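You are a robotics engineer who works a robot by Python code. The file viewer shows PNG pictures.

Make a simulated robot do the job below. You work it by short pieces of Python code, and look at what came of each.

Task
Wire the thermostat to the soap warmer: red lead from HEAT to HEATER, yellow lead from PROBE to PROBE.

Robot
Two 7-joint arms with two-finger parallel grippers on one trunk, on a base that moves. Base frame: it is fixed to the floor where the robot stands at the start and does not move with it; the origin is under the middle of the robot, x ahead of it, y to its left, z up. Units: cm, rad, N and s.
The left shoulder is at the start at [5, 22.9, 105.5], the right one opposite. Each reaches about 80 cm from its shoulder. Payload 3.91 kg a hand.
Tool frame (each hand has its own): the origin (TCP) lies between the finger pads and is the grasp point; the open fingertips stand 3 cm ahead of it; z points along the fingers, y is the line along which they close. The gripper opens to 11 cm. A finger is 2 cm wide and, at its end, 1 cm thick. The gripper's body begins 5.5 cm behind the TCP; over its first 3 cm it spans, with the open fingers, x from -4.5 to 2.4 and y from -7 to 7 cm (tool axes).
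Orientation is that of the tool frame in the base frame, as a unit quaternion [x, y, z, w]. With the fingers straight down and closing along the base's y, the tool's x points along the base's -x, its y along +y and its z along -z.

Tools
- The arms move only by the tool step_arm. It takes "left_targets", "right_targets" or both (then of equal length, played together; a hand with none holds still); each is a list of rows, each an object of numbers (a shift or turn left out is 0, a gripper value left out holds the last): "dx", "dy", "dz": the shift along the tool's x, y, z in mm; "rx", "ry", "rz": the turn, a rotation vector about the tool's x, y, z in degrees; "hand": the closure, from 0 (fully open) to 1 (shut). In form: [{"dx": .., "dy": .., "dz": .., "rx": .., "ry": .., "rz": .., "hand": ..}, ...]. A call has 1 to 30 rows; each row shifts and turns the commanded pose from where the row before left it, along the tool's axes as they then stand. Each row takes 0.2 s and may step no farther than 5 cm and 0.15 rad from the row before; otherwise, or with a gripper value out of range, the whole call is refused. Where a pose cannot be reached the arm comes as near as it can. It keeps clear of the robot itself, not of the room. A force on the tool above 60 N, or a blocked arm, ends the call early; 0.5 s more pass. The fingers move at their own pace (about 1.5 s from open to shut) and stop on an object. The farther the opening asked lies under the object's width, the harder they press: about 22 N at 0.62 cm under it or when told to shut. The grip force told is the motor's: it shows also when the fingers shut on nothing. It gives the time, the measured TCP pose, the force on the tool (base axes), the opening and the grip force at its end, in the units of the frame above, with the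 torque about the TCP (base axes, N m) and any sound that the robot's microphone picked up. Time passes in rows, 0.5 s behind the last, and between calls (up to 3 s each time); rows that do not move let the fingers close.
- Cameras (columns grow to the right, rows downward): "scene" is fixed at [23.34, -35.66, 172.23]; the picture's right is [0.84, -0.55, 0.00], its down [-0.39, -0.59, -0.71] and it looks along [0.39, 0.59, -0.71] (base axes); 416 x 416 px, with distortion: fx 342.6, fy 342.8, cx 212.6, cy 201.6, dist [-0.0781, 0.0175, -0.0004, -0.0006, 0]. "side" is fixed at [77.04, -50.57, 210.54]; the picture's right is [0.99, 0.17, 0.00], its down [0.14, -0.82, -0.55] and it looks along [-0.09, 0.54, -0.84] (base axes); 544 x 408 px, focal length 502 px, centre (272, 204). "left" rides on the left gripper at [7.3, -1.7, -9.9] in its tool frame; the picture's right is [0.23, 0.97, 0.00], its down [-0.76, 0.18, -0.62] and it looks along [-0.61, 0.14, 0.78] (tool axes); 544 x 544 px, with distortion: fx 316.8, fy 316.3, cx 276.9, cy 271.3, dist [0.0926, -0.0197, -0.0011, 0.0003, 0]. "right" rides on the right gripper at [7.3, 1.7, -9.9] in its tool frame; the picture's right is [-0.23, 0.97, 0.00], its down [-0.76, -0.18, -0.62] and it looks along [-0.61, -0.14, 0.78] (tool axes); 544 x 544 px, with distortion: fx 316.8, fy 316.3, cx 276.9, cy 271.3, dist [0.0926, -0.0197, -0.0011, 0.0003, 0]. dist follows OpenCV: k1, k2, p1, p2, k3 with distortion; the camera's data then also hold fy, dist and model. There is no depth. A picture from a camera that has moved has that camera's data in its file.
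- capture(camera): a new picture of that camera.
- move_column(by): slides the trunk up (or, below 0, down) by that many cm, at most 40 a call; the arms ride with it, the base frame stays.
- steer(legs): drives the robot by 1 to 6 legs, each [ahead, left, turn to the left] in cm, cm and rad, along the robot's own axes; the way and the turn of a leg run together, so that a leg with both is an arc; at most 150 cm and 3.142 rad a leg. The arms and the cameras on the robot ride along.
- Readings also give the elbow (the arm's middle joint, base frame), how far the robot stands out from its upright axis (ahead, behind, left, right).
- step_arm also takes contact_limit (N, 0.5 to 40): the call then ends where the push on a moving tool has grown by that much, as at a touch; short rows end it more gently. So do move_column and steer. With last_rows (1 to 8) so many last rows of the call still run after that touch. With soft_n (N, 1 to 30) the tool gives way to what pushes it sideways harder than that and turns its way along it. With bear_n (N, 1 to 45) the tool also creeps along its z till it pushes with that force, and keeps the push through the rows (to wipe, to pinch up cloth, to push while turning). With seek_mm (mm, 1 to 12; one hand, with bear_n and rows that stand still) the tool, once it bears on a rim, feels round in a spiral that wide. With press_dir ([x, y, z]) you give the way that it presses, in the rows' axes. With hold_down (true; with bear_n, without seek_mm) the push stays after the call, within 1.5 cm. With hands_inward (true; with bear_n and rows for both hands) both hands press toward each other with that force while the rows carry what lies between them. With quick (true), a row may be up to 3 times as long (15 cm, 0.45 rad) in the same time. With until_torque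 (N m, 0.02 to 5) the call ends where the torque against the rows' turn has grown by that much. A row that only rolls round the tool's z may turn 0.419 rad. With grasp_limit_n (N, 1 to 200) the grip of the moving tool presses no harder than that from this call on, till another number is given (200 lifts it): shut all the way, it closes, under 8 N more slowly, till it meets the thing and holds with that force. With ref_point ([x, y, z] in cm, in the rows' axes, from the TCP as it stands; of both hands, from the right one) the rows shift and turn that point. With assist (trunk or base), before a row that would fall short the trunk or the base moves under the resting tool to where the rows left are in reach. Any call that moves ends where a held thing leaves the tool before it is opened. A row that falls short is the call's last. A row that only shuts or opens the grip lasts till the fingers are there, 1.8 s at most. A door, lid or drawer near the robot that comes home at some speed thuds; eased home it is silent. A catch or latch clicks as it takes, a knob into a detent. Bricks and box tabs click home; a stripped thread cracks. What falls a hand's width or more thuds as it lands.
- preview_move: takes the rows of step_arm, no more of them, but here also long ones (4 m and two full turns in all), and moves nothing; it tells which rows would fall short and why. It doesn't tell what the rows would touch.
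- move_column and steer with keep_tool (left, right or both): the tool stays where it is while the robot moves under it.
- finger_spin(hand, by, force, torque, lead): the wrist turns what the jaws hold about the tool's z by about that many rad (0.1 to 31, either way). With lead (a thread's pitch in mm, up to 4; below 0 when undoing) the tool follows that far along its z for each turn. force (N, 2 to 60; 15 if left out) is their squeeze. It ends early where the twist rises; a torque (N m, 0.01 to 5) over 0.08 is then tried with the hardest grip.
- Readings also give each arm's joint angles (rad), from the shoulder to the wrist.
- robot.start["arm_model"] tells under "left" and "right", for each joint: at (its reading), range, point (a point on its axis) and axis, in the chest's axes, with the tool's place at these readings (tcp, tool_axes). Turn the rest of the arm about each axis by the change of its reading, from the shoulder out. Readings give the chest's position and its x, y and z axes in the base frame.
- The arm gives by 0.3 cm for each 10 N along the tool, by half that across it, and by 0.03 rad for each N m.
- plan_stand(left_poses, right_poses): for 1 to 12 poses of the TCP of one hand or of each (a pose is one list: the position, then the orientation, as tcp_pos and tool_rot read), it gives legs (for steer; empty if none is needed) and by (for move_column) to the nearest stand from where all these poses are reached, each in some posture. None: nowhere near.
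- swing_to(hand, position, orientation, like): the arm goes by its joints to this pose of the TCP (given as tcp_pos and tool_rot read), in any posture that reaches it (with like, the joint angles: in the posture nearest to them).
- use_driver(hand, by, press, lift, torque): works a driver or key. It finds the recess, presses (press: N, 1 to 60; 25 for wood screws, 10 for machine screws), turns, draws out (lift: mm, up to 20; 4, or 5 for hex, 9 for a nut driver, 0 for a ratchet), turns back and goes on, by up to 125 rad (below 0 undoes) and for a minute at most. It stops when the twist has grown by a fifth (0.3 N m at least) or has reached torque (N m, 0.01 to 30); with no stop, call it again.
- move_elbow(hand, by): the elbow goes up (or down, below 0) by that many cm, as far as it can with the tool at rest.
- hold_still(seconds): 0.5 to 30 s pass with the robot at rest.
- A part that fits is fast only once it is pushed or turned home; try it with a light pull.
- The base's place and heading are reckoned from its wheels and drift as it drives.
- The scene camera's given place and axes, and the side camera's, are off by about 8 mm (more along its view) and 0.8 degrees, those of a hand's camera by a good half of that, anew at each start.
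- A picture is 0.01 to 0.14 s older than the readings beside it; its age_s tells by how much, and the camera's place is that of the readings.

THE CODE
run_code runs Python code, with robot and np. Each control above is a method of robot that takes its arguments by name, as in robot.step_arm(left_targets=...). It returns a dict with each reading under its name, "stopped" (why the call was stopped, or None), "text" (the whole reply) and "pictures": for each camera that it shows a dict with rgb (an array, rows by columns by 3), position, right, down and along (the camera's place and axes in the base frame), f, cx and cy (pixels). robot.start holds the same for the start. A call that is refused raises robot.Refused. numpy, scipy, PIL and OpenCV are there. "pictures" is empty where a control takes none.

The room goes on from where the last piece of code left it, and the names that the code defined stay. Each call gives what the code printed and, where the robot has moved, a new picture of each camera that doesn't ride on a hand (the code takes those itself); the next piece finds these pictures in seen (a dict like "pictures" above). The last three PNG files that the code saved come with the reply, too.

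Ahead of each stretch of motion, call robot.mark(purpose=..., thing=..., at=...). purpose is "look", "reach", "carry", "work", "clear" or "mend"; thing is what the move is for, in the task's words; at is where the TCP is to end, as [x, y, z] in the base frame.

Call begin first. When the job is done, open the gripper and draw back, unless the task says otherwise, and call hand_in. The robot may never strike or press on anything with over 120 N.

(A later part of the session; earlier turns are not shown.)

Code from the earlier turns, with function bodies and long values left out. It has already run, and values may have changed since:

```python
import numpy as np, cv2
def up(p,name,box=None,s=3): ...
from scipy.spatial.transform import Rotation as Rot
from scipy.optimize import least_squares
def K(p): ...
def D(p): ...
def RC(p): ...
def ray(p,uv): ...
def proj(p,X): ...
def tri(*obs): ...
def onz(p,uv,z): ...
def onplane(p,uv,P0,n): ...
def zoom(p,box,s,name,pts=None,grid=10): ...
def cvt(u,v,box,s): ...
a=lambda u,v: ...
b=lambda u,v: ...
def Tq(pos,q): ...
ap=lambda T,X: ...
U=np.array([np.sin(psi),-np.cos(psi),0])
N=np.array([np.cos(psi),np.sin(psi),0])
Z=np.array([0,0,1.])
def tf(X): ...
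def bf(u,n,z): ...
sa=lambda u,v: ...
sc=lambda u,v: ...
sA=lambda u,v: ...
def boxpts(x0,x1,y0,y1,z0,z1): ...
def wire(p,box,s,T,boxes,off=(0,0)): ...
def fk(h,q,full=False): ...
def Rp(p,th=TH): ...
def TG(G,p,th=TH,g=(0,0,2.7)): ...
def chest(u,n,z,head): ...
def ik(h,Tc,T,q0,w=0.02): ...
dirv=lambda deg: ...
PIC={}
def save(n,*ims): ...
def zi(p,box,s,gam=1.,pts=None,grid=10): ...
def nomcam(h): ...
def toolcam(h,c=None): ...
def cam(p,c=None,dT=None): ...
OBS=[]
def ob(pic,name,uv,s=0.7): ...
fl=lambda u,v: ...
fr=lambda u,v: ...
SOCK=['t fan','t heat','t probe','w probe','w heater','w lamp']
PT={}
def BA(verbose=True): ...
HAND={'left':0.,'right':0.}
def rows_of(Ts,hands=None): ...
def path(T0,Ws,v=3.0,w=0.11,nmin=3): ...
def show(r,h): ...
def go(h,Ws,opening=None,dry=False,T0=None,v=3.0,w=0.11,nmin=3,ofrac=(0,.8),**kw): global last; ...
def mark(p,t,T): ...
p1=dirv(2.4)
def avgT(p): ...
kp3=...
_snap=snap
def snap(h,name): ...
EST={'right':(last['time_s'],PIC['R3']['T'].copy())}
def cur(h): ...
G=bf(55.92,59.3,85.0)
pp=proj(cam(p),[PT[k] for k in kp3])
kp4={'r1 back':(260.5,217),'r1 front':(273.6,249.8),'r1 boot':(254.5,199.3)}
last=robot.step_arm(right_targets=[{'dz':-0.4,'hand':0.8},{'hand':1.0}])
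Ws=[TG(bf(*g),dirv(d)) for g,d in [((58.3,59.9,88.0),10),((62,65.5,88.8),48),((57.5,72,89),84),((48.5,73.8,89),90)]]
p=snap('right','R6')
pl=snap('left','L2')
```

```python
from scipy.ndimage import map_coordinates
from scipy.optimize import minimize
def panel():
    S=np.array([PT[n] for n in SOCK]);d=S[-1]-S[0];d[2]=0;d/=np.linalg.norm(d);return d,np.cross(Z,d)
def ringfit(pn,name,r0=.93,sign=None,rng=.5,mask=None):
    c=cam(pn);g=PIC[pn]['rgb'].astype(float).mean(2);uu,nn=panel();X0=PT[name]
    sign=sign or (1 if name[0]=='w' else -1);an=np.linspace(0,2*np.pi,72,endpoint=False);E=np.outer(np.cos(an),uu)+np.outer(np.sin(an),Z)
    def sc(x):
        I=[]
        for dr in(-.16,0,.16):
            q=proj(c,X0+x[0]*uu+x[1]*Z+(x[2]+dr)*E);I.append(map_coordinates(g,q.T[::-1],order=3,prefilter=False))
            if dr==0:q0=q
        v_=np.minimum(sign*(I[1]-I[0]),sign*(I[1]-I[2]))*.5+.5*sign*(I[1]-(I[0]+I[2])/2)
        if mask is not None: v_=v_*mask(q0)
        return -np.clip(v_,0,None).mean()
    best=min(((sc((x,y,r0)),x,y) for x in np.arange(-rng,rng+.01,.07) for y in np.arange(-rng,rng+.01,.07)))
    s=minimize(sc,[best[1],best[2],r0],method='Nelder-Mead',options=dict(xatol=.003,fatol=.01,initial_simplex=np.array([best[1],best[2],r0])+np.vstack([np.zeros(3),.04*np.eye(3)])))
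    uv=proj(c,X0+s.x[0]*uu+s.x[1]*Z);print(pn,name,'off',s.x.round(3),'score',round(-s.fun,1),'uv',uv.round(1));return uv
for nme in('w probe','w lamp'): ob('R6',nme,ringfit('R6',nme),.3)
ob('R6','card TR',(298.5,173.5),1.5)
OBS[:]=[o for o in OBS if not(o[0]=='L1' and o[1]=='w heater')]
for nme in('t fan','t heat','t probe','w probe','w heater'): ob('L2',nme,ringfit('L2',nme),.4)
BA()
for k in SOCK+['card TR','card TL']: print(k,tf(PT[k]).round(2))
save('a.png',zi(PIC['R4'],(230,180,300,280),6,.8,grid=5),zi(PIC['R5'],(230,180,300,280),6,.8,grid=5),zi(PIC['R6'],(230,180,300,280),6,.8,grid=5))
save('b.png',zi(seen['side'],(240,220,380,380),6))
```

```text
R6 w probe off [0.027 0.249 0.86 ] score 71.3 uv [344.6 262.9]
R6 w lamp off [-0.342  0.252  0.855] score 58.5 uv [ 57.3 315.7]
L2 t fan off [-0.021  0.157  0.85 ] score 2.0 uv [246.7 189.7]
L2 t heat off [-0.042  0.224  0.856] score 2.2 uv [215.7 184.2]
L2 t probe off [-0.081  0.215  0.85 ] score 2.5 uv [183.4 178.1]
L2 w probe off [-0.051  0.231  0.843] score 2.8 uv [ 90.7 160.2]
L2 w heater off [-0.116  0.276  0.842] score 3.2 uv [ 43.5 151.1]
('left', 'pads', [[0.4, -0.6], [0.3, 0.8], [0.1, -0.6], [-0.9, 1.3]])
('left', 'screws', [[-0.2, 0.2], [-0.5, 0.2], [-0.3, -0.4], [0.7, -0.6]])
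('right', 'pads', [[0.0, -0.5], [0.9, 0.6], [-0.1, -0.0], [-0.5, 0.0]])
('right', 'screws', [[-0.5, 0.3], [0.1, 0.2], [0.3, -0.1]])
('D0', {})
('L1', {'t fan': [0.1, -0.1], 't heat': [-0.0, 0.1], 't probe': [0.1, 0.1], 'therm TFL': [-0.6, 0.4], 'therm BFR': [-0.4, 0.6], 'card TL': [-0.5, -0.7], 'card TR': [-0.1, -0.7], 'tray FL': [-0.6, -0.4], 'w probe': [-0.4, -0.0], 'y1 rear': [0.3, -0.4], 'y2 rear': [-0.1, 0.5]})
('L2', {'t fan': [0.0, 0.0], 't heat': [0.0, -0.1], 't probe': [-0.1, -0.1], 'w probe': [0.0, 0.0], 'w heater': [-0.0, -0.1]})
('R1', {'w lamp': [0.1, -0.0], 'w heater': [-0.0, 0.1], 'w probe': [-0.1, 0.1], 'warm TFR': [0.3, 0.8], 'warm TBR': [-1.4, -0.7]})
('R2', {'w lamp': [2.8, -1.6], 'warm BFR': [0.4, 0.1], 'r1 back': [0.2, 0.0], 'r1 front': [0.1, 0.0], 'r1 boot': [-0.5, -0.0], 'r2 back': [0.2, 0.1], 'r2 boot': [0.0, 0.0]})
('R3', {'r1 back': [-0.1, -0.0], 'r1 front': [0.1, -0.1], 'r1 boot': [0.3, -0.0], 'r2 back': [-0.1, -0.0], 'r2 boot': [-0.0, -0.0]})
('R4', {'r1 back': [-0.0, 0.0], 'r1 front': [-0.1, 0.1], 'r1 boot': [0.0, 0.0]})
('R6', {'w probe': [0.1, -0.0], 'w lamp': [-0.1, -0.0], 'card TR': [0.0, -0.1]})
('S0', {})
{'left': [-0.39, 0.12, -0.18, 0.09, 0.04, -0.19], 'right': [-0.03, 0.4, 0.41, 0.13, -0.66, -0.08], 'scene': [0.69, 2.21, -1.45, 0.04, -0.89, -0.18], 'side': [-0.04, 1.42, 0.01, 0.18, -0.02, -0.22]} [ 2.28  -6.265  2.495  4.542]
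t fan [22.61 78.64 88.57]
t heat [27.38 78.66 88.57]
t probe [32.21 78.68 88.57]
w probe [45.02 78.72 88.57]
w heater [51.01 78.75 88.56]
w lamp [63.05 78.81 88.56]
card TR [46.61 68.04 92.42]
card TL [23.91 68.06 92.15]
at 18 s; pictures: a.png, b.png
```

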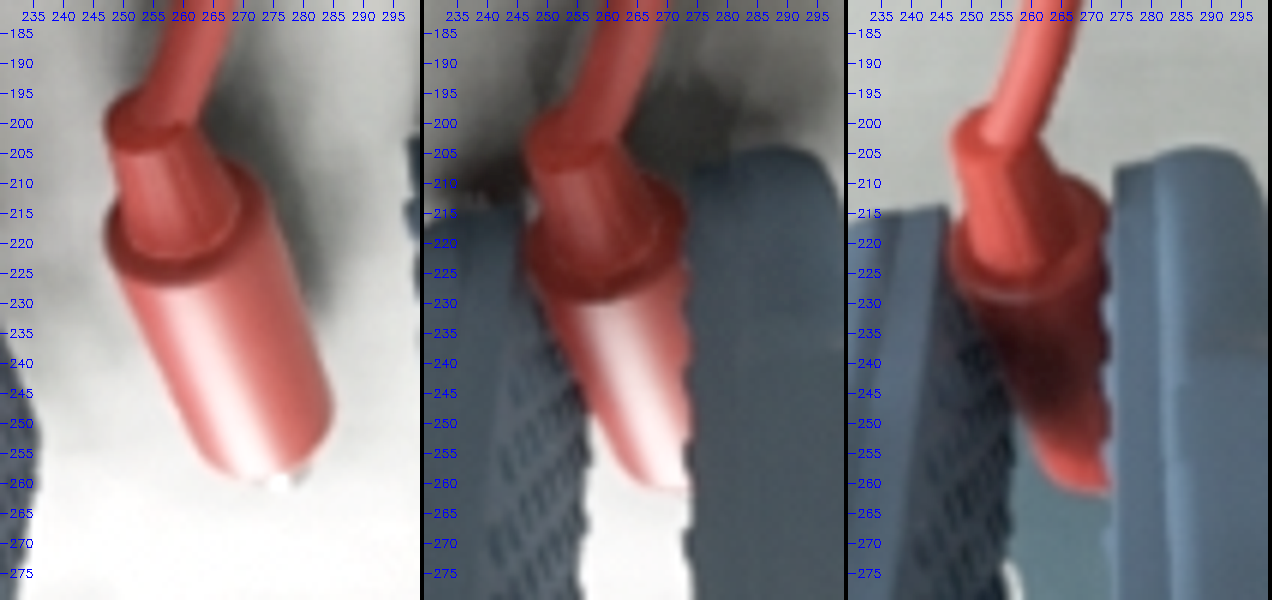

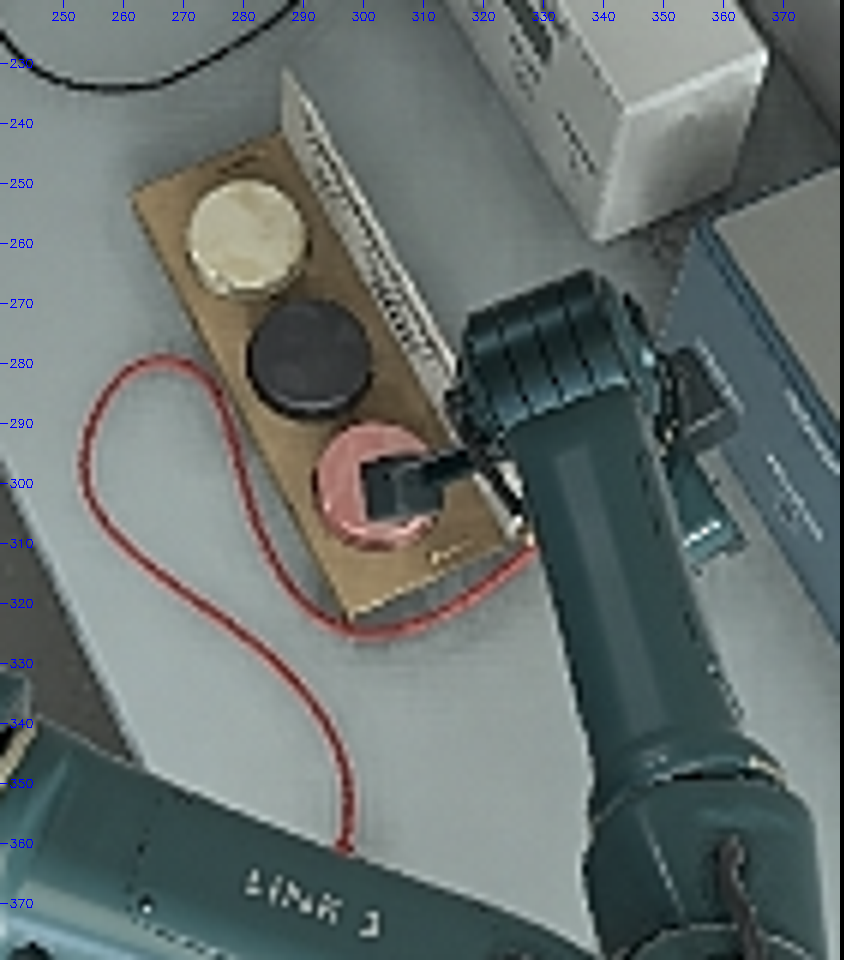

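```python
def inhand(h,uvb,uvf,db,df):
    t=toolcam(h);P=[]
    for uv,d in((uvb,db),(uvf,df)):
        o,r_=ray(t,uv);P.append(o+r_*d)
    return np.array(P)
T4=PIC['R4']['T']@PIC['R4']['dT'];t=toolcam('right')
Pb,Pf=[ap(np.linalg.inv(T4),PT[k]) for k in('r1 back','r1 front')];print(Pb,Pf,tf(PT['r1 back']),tf(PT['r1 front']))
db,df=[np.linalg.norm(x-t['position']) for x in(Pb,Pf)]
P=inhand('right',(260,219.9),(273.2,251.4),db,df);ax=P[1]-P[0];print(P,np.linalg.norm(ax));ax/=np.linalg.norm(ax);print('angle from -x',np.degrees(np.arctan2(ax[2],-ax[0])),np.degrees(ax[1]))
th1=np.radians(21);ax=np.array([-np.cos(th1),0,np.sin(th1)]);front=P[1].copy();front[1]=0;print(front)
uu,nn=panel();print(np.degrees(np.arctan2(nn@N,nn@U)))
Wpre=TG(PT['t heat']-nn*1.9,nn,th1,front)
go('right',[TG(bf(37,75.5,88.9),nn,th1,front),Wpre],v=2.0)
p=snap('right','R7')
save('a.png',zi(p,(0,0,544,400),2.4,grid=20,pts=proj(cam(p),[PT[k] for k in SOCK[:3]])))
save('b.png',zi(seen['side'],(240,180,380,380),5))
```

```text
[0.886 0.035 2.541] [-1.485  0.044  3.403] [55.079 59.309 85.484] [57.6   59.419 85.491]
[[ 0.789 -0.011  2.481]
 [-1.542  0.018  3.36 ]] 2.491276916025853
angle from -x 20.65673255366381 0.650463399564938
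[-1.542  0.     3.36 ]
90.24780199418878
t 20.9 stopped: None | tcp(u,n,z) [27.42 73.93 91.33] F(u,n,z) [ 1.3  0.7 -0.1] tq [-0.02, -0.06, 0.02] open 1.1 grip 22.7 q [1.414, 0.138, -1.824, 1.676, -2.14, 1.318, -1.51] elbow [ 56.  64. 117.]
   >> right joints allow a turn about the tool's z of: [5.061, -1.745]
   err [ 0.11 -0.02 -0.23] [-0.24  0.    0.01]
at 21 s; pictures: scene, side, a.png, b.png
```

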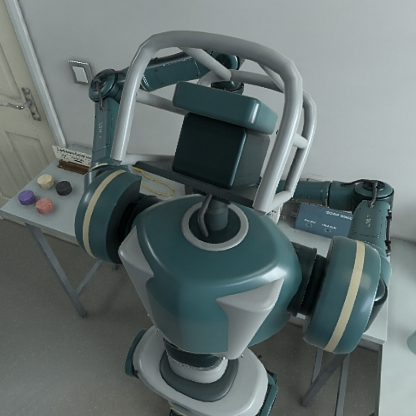

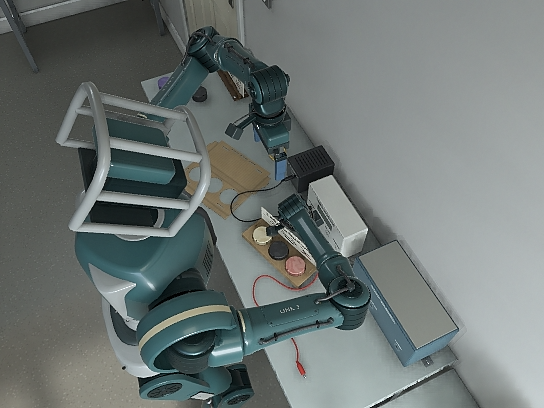

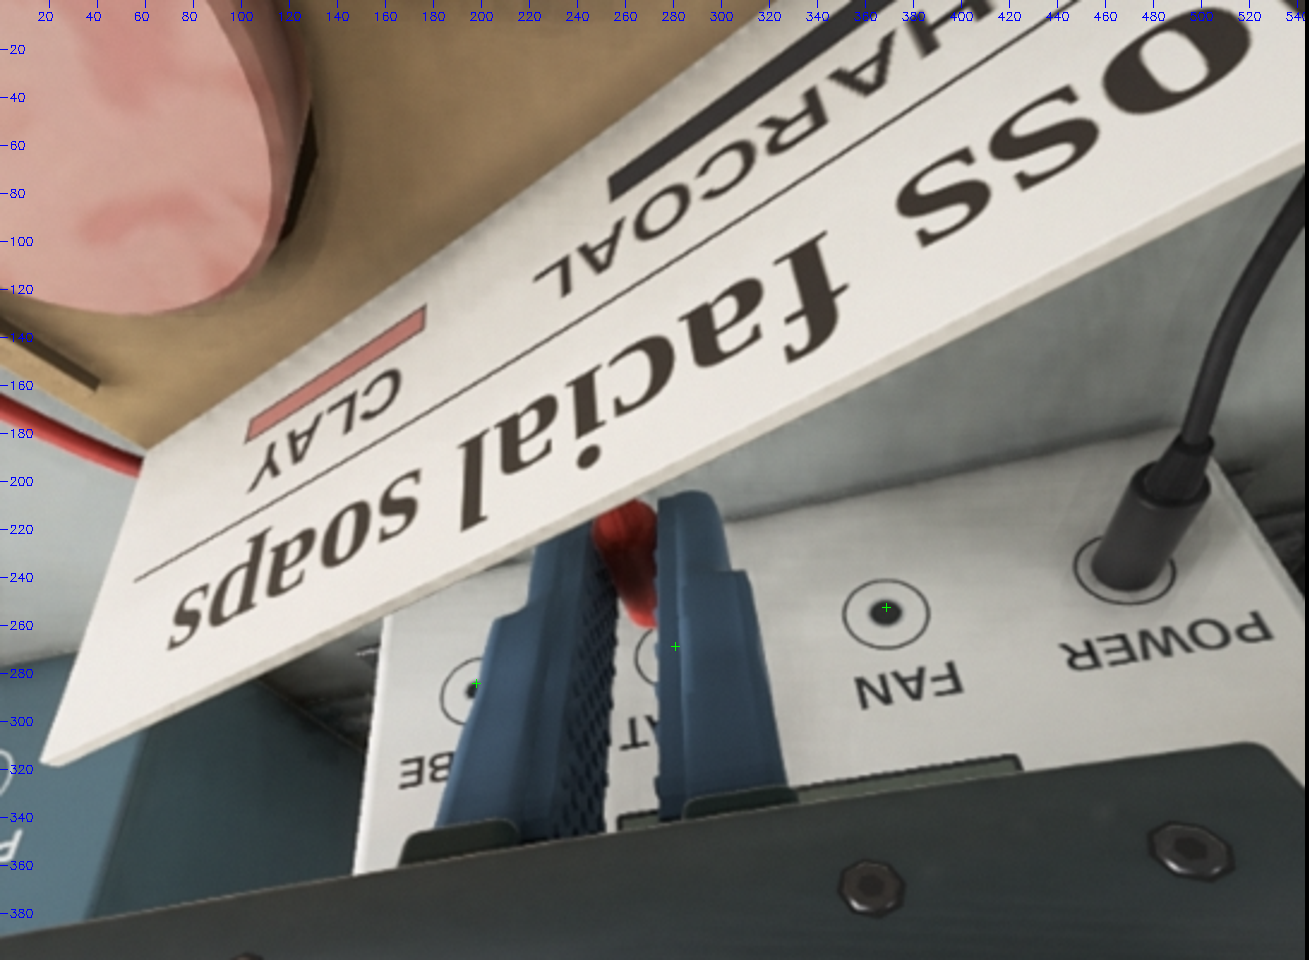

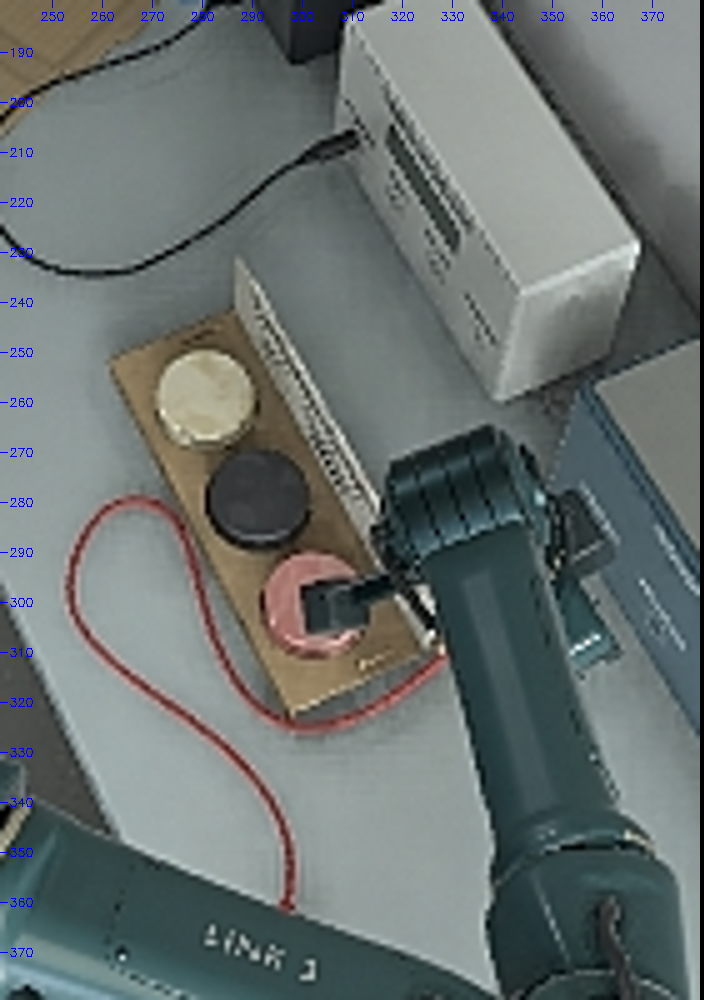

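```python
PIC['D7']=dict(seen['side'],h='side')
save('a.png',zi(seen['side'],(215,180,345,385),6,.8))
pl=snap('left','L3');save('b.png',zi(pl,(0,0,400,260),3.2,grid=20))
print(tf(onz(cam('R7'),(18,317),92.4)),tf(onz(cam('R7'),(540,67),92.4)))
```

```text
[35.619 72.323 92.4  ] [21.399 67.657 92.4  ]
at 21 s; pictures: a.png, b.png
```

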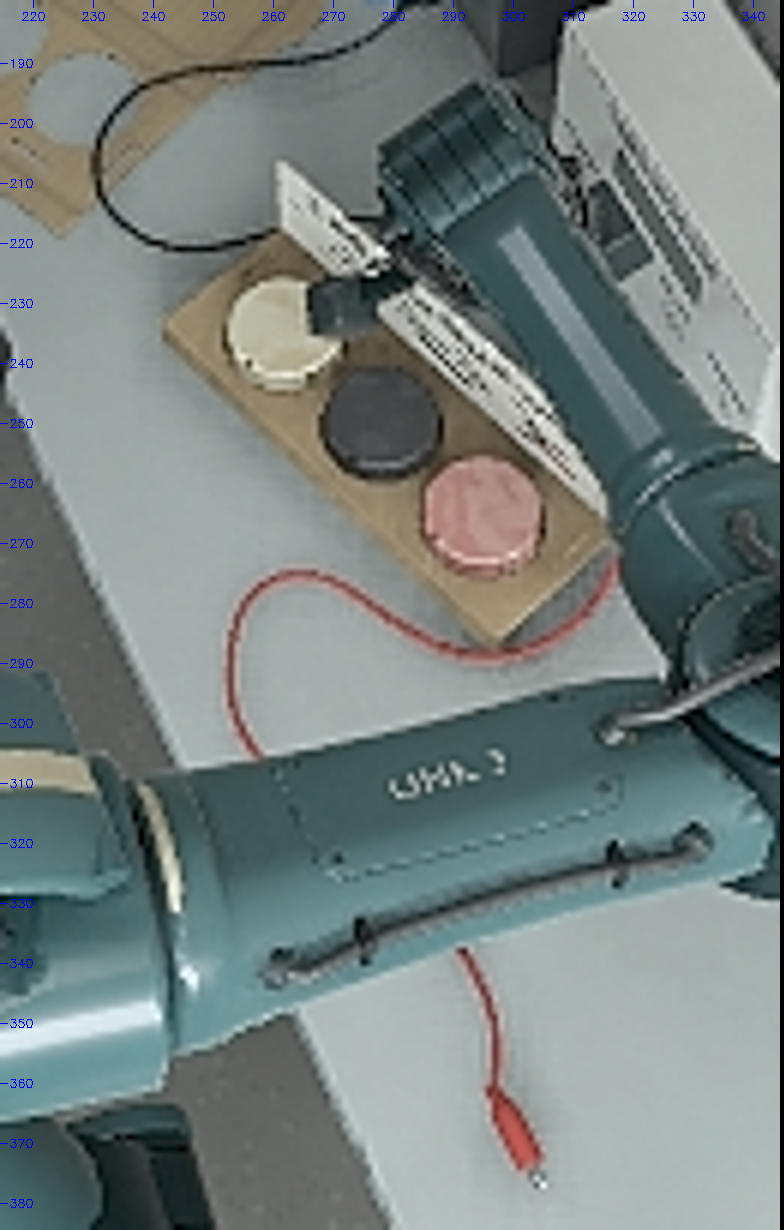

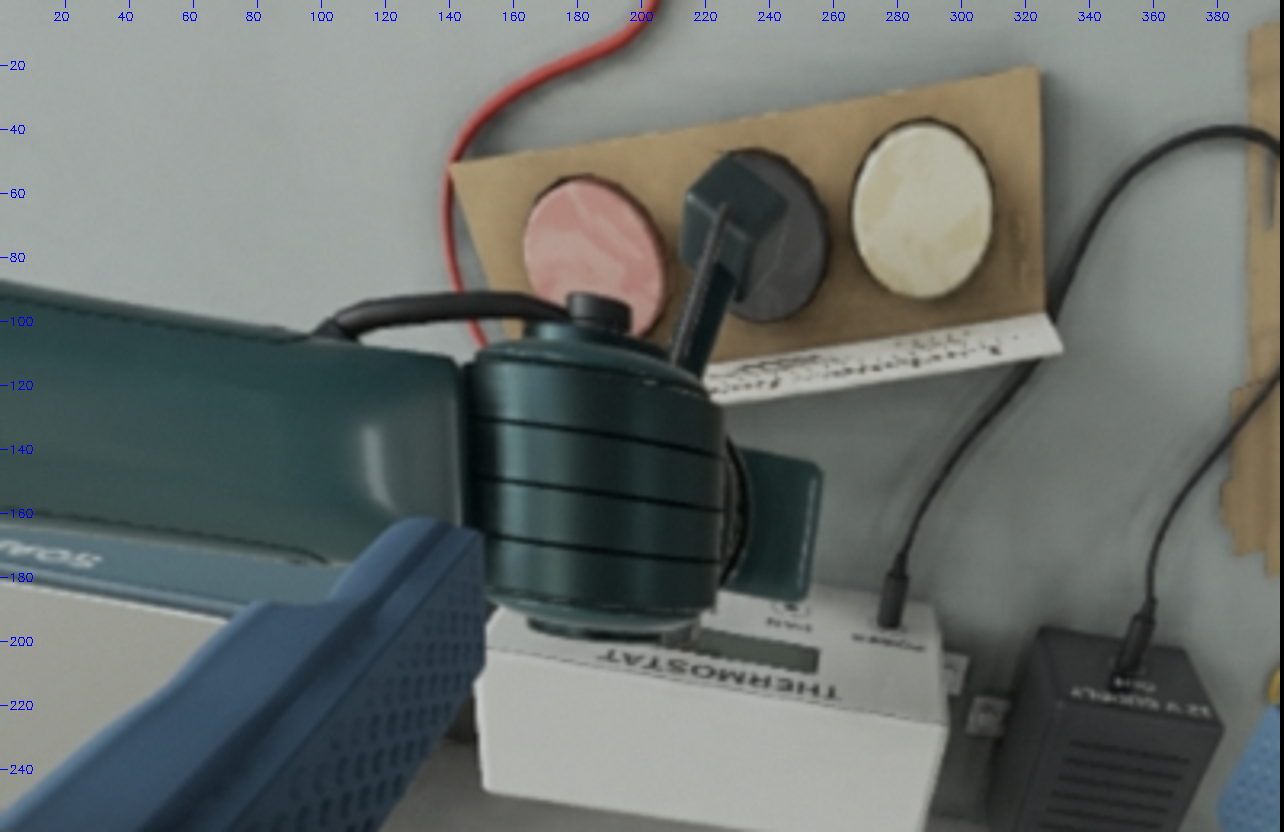

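```python
def fmask(pn,extra=None):
    im=PIC[pn]['rgb'].astype(float);h=PIC[pn]['h']
    m=np.ones(im.shape[:2],np.uint8)
    polys=FP[h]
    for q in polys: cv2.fillPoly(m,[np.array(q,np.int32)],0)
    m=cv2.erode(m,np.ones((5,5),np.uint8))
    return lambda q: m[np.clip(q[:,1].round().astype(int),0,543),np.clip(q[:,0].round().astype(int),0,543)]
FP={'right':[[(246,213),(225,215),(219,252),(205,257),(183,342),(252,348),(258,250)],[(273,206),(298,204),(304,237),(312,237),(327,328),(273,342)],[(246,197),(274,197),(274,263),(260,263)]]}
mk=fmask('R7')
uv1=ringfit('R7','t fan',.855);uv2=ringfit('R7','t probe',.855,mask=mk,rng=.35);uv3=ringfit('R7','t heat',.855,mask=mk,rng=.35)
ob('R7','t fan',uv1,.3);ob('R7','t probe',uv2,.4)
BA()
for k in SOCK: print(k,tf(PT[k]).round(2))
uu,nn=panel();an=np.linspace(0,2*np.pi,24,endpoint=False);E=np.outer(np.cos(an),uu)+np.outer(np.sin(an),Z)
c=cam('R7',dT=PIC['R7']['dT'])
save('a.png',zi(PIC['R7'],(170,195,400,320),5.5,.8,pts=np.vstack([proj(c,PT[k]+.855*E) for k in SOCK[:3]])))
save('b.png',zi(PIC['R6'],(230,180,300,300),8,.7,grid=5),zi(PIC['R7'],(230,180,300,300),8,.7,grid=5))
T7=PIC['R7']['T']@PIC['R7']['dT'];print(PIC['R7']['dT'][:3,3],tf(ap(T7,front)),tf(T7[:3,:3]@ax))
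```

```text
R7 t fan off [0.052 0.161 0.87 ] score 69.4 uv [368.7 255.2]
R7 t probe off [-0.011  0.179  0.865] score 27.2 uv [198.1 287.1]
R7 t heat off [0.143 0.176 0.789] score 18.5 uv [278.5 272.2]
('left', 'pads', [[0.4, -0.5], [0.4, 0.8], [0.1, -0.8], [-0.8, 1.1]])
('left', 'screws', [[-0.2, 0.3], [-0.5, 0.3], [-0.3, -0.4], [0.7, -0.6]])
('right', 'pads', [[0.0, -0.4], [0.9, 0.7], [-0.1, 0.0], [-0.6, -0.0]])
('right', 'screws', [[-0.5, 0.2], [0.1, 0.1], [0.2, -0.0]])
('D0', {})
('L1', {'t fan': [0.1, -0.0], 't heat': [0.0, 0.1], 't probe': [0.1, 0.2], 'therm TFL': [-0.6, 0.4], 'therm BFR': [-0.3, 0.6], 'card TL': [-0.5, -0.7], 'card TR': [-0.1, -0.7], 'tray FL': [-0.6, -0.4], 'w probe': [-0.3, -0.2], 'y1 rear': [0.3, -0.3], 'y2 rear': [-0.1, 0.6]})
('L2', {'t fan': [-0.0, 0.1], 't heat': [0.0, -0.1], 't probe': [-0.1, 0.0], 'w probe': [0.0, -0.1], 'w heater': [0.0, -0.1]})
('R1', {'w lamp': [0.1, -0.1], 'w heater': [-0.0, 0.1], 'w probe': [-0.1, 0.1], 'warm TFR': [0.3, 0.8], 'warm TBR': [-1.5, -0.7]})
('R2', {'w lamp': [3.2, -1.4], 'warm BFR': [0.4, 0.1], 'r1 back': [0.1, 0.0], 'r1 front': [0.1, 0.0], 'r1 boot': [-0.5, -0.0], 'r2 back': [0.2, 0.1], 'r2 boot': [-0.0, -0.0]})
('R3', {'r1 back': [-0.1, -0.0], 'r1 front': [0.1, -0.1], 'r1 boot': [0.3, -0.0], 'r2 back': [-0.1, -0.0], 'r2 boot': [0.0, 0.0]})
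('R4', {'r1 back': [-0.0, 0.0], 'r1 front': [-0.1, 0.1], 'r1 boot': [0.0, 0.0]})
('R6', {'w probe': [0.1, 0.0], 'w lamp': [-0.1, 0.0], 'card TR': [0.1, -0.1]})
('R7', {'t fan': [0.0, -0.0], 't probe': [-0.0, -0.1]})
('S0', {})
{'left': [-0.36, 0.13, -0.18, 0.18, 0.1, -0.21], 'right': [-0.02, 0.39, 0.41, 0.17, -0.68, -0.11], 'scene': [0.74, 2.27, -1.52, 0.0, -0.92, -0.24], 'side': [-0.06, 1.45, -0.09, 0.15, -0.05, -0.27]} [ 2.301 -6.271  2.49   4.535]
t fan [22.64 78.68 88.66]
t heat [27.4  78.7  88.65]
t probe [32.22 78.71 88.66]
w probe [45.03 78.73 88.64]
w heater [51.01 78.76 88.64]
w lamp [63.02 78.8  88.62]
[0.038 0.006 0.027] [27.398 76.577 88.696] [-0.007  1.    -0.001]
at 21 s; pictures: a.png, b.png
```

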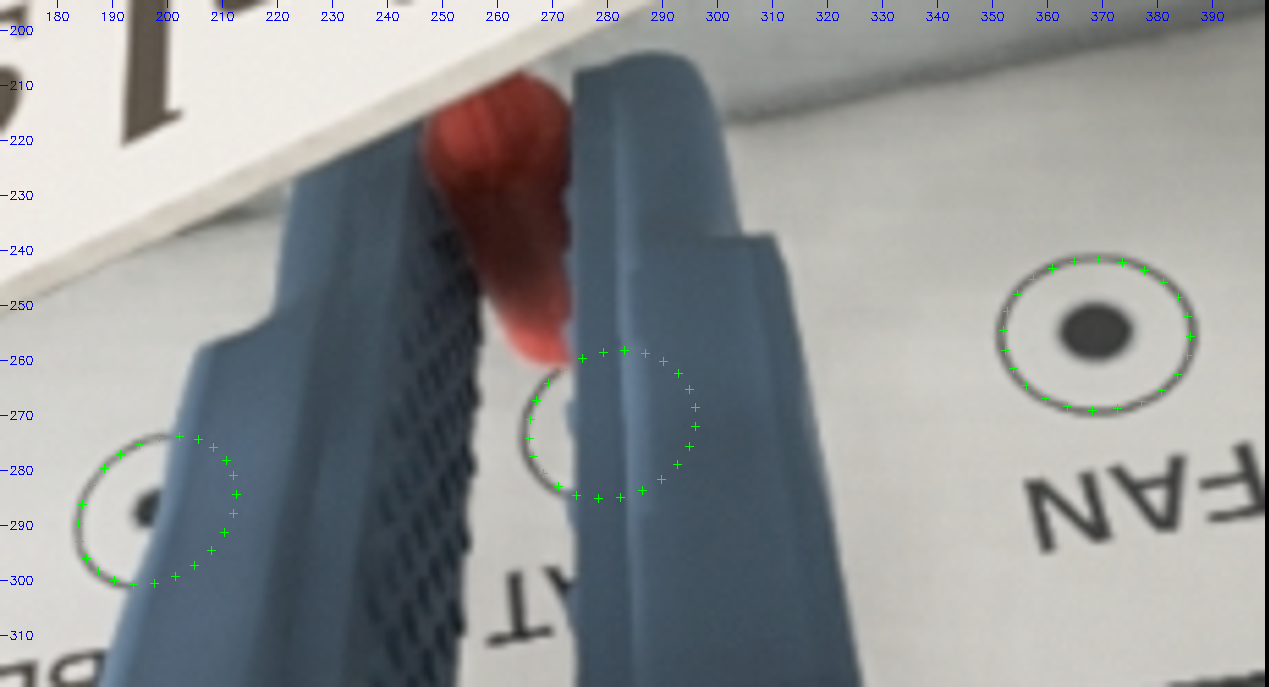

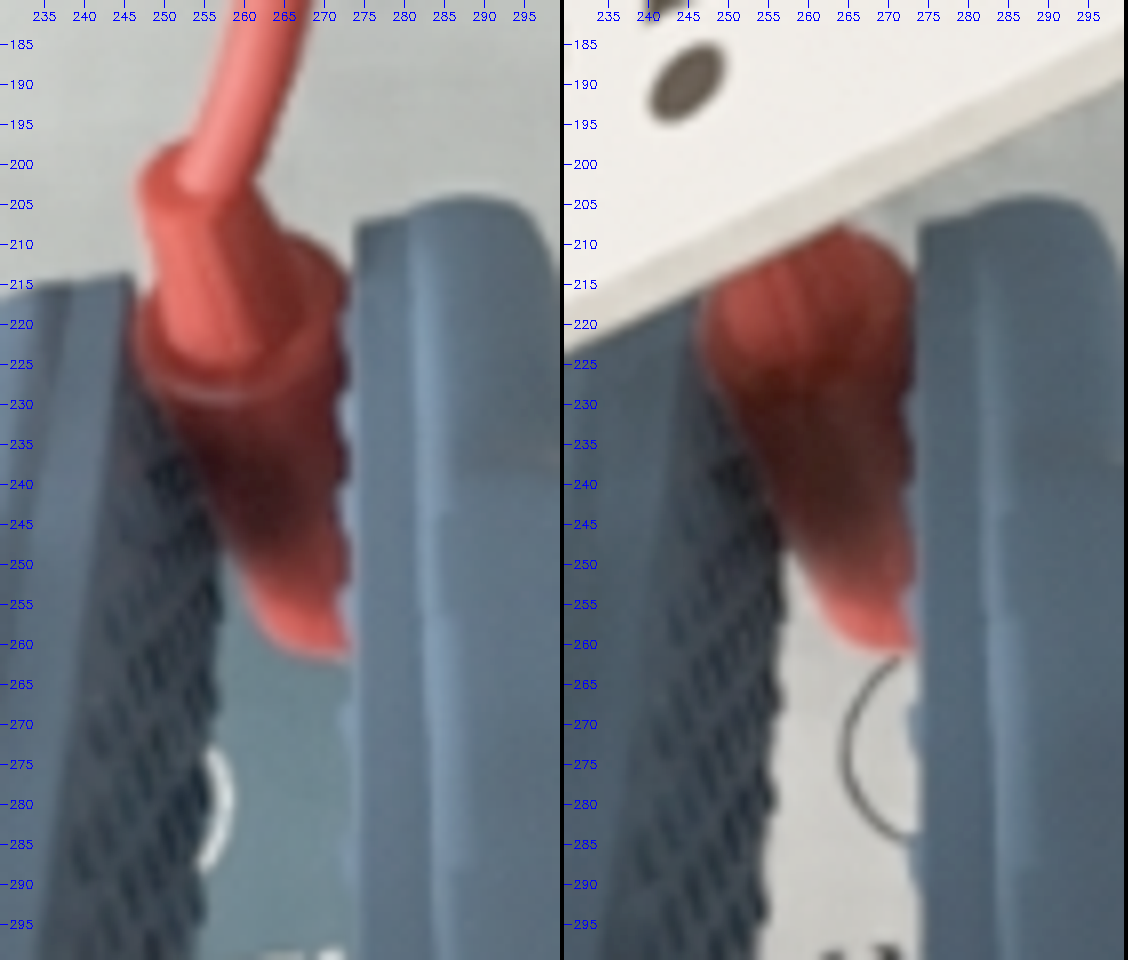

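```python
def shift(T,d): A=T.copy();A[:3,3]+=d;return A
EST['right']=(last['time_s'],T7)
tg=PT['t heat']+uu*.04;d=tg+nn*.35-ap(T7,front);print(tf(d))
mark('work','red lead into HEAT',shift(T7,d))
lat=d-nn*(d@nn)
go('right',[shift(T7,lat+nn*.8),shift(T7,d)],v=.25,contact_limit=14)
p=snap('right','R8');print('front',tf(ap(p['T'],front)))
save('a.png',zi(p,(170,175,400,320),5.5,.8))
```

```text
[ 0.045  2.47  -0.048]
t 24.1 stopped: stopped in row 12 (right hand): the force on the tool changed by as much as was asked; the commanded pose now lies on the row's line, as far along as the tool got | tcp(u,n,z) [27.44 75.55 91.11] F(u,n,z) [ 1.8 -3.   1.3] tq [-0.07, 0.0, -0.02] open 1.1 grip 21.8 q [1.414, 0.131, -1.815, 1.606, -2.105, 1.292, -1.576] elbow [ 56.  65. 117.]
   >> right joints allow a turn about the tool's z of: [5.061, -1.571]
   >> stopped in row 12 (right hand): the force on the tool changed by as much as was asked; the commanded pose now lies on the row's line, as far along as the tool got
   err [ 0.85  0.04 -0.19] [-0.16  0.85 -0.09]
front [27.385 78.152 88.477]
at 24 s; pictures: scene, side, a.png
```

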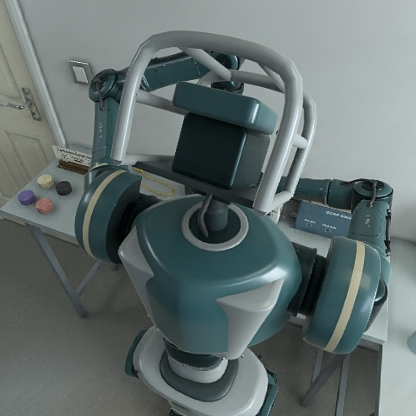

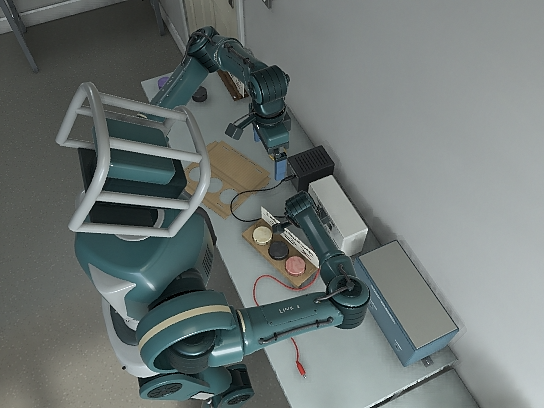

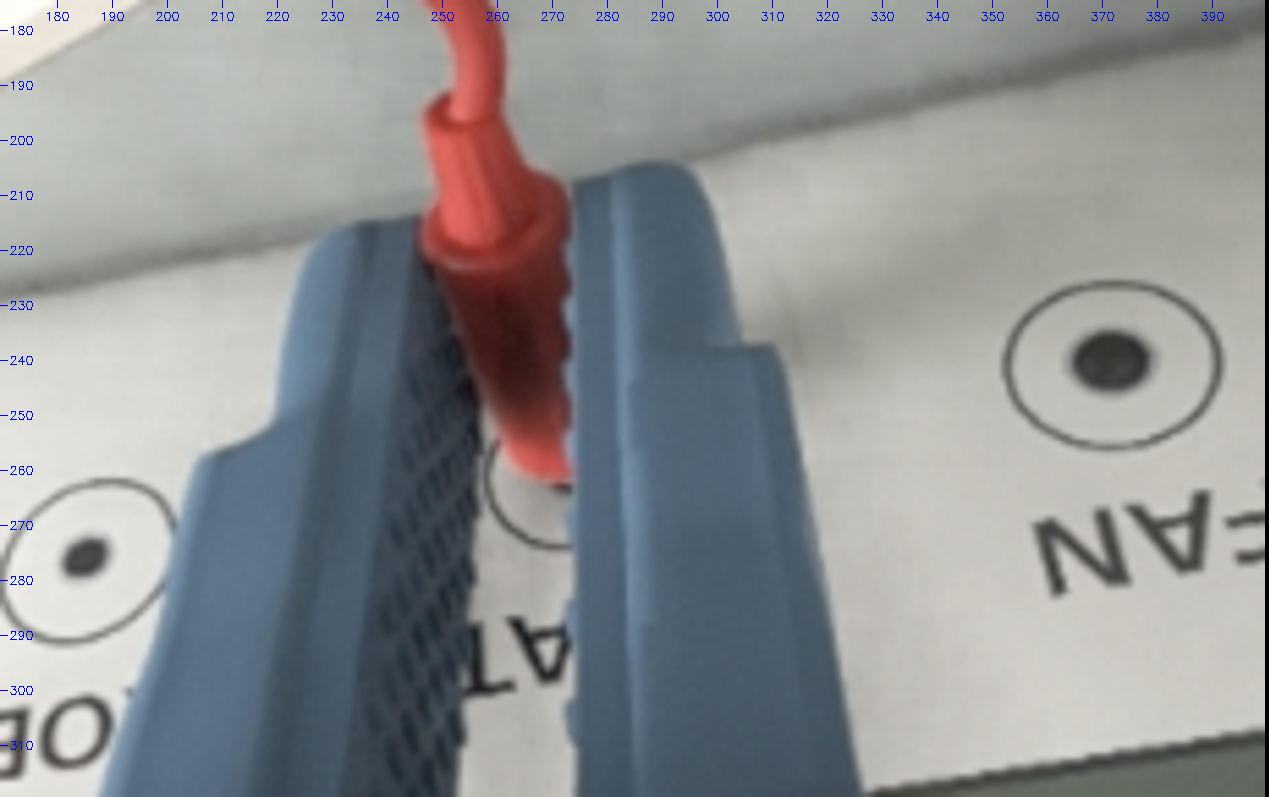

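```python
mk=fmask('R8')
ob('R8','t fan',ringfit('R8','t fan',.87),.3);ob('R8','t probe',ringfit('R8','t probe',.87,mask=mk),.3);uv3=ringfit('R8','t heat',.87,mask=mk,rng=.2)
BA(False)
for k in SOCK: print(k,tf(PT[k]).round(2))
T8=PIC['R8']['T']@PIC['R8']['dT'];print(PIC['R8']['dT'][:3,3],tf(ap(T8,front)))
print('socket in tool',ap(np.linalg.inv(T8),PT['t heat']),'nn in tool',T8[:3,:3].T@nn)
t=toolcam('right')
def plugpts(fr,th,r=.6,L=2.5,Lb=1.0,rb=.33,Lp=.85,rp=.275,yaw=0,n=24):
    a_=np.array([-np.cos(th),yaw,np.sin(th)]);e1=np.array([0,1.,0]);e2=np.cross(a_,e1);an=np.linspace(0,2*np.pi,n,endpoint=False);C=np.outer(np.cos(an),e1)+np.outer(np.sin(an),e2)
    fr=np.array(fr,float);return np.vstack([fr+r*C,fr-L*a_+r*C,fr-(L+Lb)*a_+rb*C,fr+Lp*a_+rp*C])
def dots(im,box,s,pts,col=(0,255,0)):
    for u_,v_ in pts: cv2.circle(im,(int((u_-box[0]+.5)*s),int((v_-box[1]+.5)*s)),1,col,-1)
    return im
def fitplug(h,uvs,offs,sig=.4,x0=None,prior=None):
    t=toolcam(h)
    def f(x):
        a_=np.array([-np.cos(x[2]),0,np.sin(x[2])]);fr=np.array([x[0],x[3],x[1]])
        e=((proj(t,[fr-o*a_ for o in offs])-np.array(uvs))/sig).ravel();return np.r_[e,(x[3]-Y0[h])/.02]
    s=least_squares(f,[-1.5,3.3,.36,0]);return s.x,s.fun
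Y0={'right':0.0,'left':0.0}
for nm,uvs in(('R6',[(254,202.6),(260,219.9),(273.2,251.4)]),('R8',[(254.3,195),(260,213.7),(273.3,252.6)])):
    x,e=fitplug('right',uvs,[3.5,2.5,0]);print(nm,x,np.degrees(x[2]),e.round(1))
box=(235,180,290,280)
i1=dots(zi(PIC['R6'],box,10,.7,grid=5),box,10,proj(t,plugpts(front,th1)))
i2=zi(PIC['R8'],box,10,.7,grid=5)
save('a.png',i1,i2)
```

```text
R8 t fan off [-0.035 -0.065  0.876] score 65.8 uv [371.5 240.6]
R8 t probe off [-0.019 -0.071  0.867] score 59.3 uv [185.5 276.3]
R8 t heat off [ 0.595  0.576 -0.005] score 47.4 uv [264.5 272. ]
t fan [22.62 78.67 88.64]
t heat [27.39 78.69 88.63]
t probe [32.21 78.71 88.64]
w probe [45.03 78.73 88.62]
w heater [51.   78.76 88.62]
w lamp [63.02 78.81 88.6 ]
[-0.021 -0.017 -0.021] [27.403 78.165 88.504]
socket in tool [-2.077  0.005  3.425] nn in tool [-0.939 -0.006  0.343]
R6 [-1.538  3.338  0.344  0.005] 19.72745773531353 [-0.2  1.2  0.6 -1.8 -0.6  0.6  0.2]
R8 [-1.632  3.387  0.176 -0.002] 10.10944556493517 [-0.6 -0.1  0.8  0.1 -0.1 -0.  -0.1]
at 24 s; pictures: a.png
```

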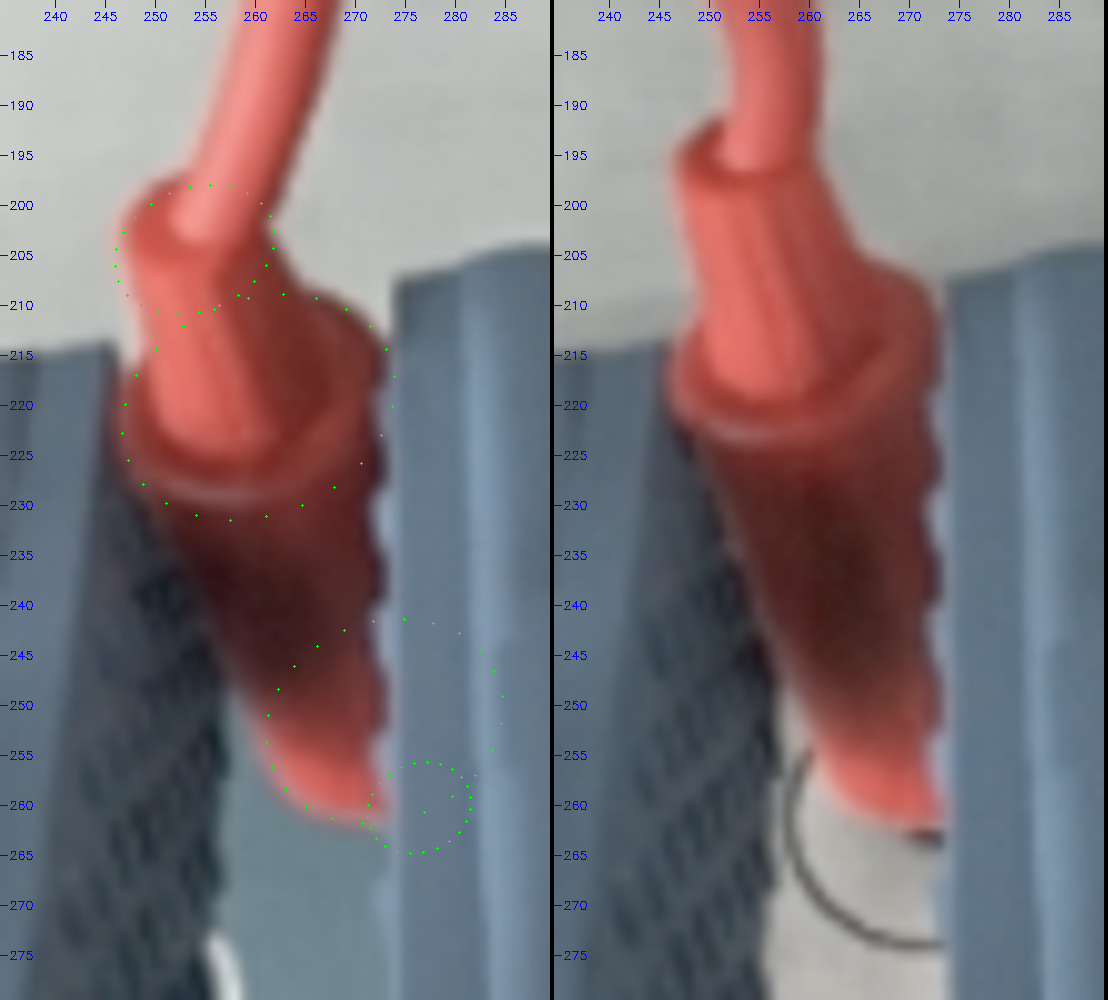

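```python
def rotabout(T,P,rv):
    R=Rot.from_rotvec(rv).as_matrix();A=np.eye(4);A[:3,:3]=R;A[:3,3]=P-R@P;return A@T
EST['right']=(last['time_s'],T8)
Wn=shift(rotabout(T8,PT['t heat'],-uu*np.radians(7)),Z*.12)
print('tool z',tf(Wn[:3,2]),tf(T8[:3,2]))
mark('mend','red lead in HEAT',Wn)
go('right',[Wn],v=.3,w=.03,contact_limit=8)
p=snap('right','R9');print('front',tf(ap(p['T'],front)))
save('a.png',zi(p,(170,175,400,320),5.5,.8));save('b.png',zi(PIC['R8'],box,10,.7,grid=5),zi(p,box,10,.7,grid=5))
```

```text
tool z [-0.008  0.226 -0.974] [-0.009  0.343 -0.939]
t 25.9 stopped: None | tcp(u,n,z) [27.35 75.99 91.51] F(u,n,z) [ 0.3 -2.5 -2. ] tq [-0.06, 0.12, 0.04] open 1.1 grip 21.5 q [1.414, 0.126, -1.772, 1.532, -1.965, 1.306, -1.689] elbow [ 56.  64. 117.]
   >> right joints allow a turn about the tool's z of: [5.236, -1.396]
   err [-0.07  0.09  0.12] [-0.06 -0.72  0.04]
front [27.406 78.233 88.624]
at 26 s; pictures: scene, side, a.png, b.png
```

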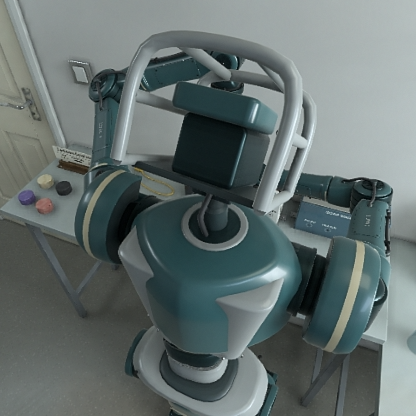

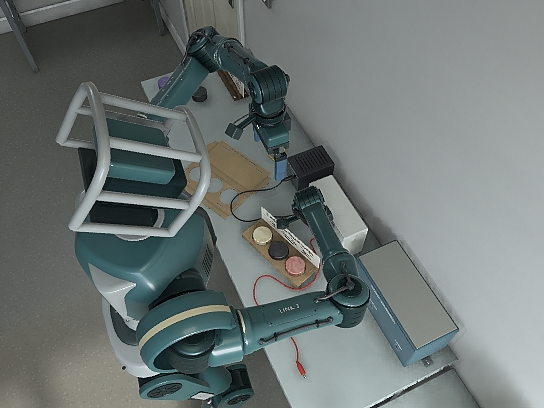

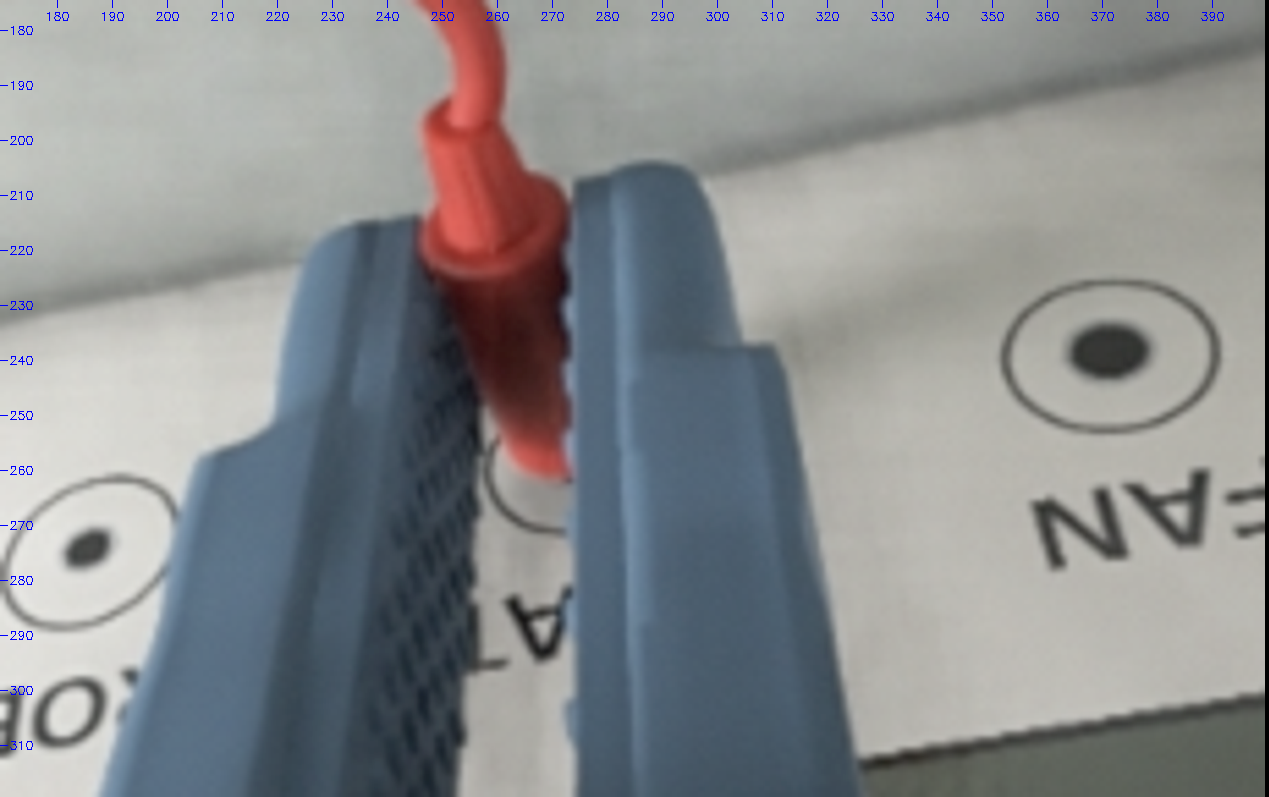

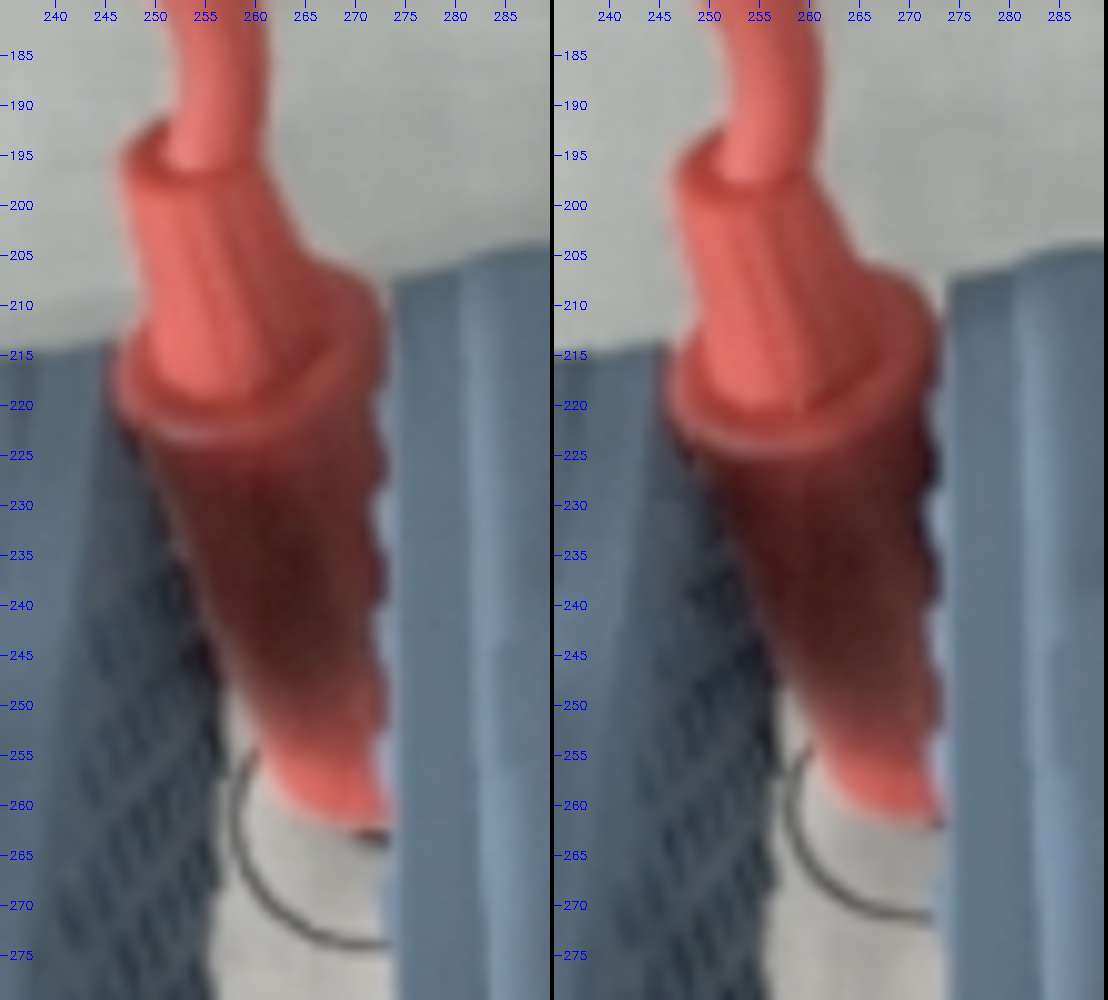

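```python
T9=cur('right');mark('work','red lead into HEAT',shift(T9,nn*.4))
go('right',[shift(T9,nn*.9)],v=.2,contact_limit=16)
p=snap('right','R10');print('front',tf(ap(p['T'],front)))
save('a.png',zi(p,(170,175,400,320),5.5,.8));save('b.png',zi(PIC['R9'],box,10,.7,grid=5),zi(p,box,10,.7,grid=5))
```

```text
t 27.4 stopped: None | tcp(u,n,z) [27.41 76.26 91.59] F(u,n,z) [  2.2 -10.7   0.7] tq [-0.19, 0.22, -0.02] open 1.1 grip 22.4 q [1.412, 0.117, -1.766, 1.501, -1.951, 1.304, -1.716] elbow [ 56.  64. 117.]
   >> right joints allow a turn about the tool's z of: [5.236, -1.222]
   >> heard: snap
   err [ 0.55  0.04 -0.2 ] [0.26 0.36 0.18]
front [27.391 78.559 88.689]
at 27 s; pictures: scene, side, a.png, b.png
```

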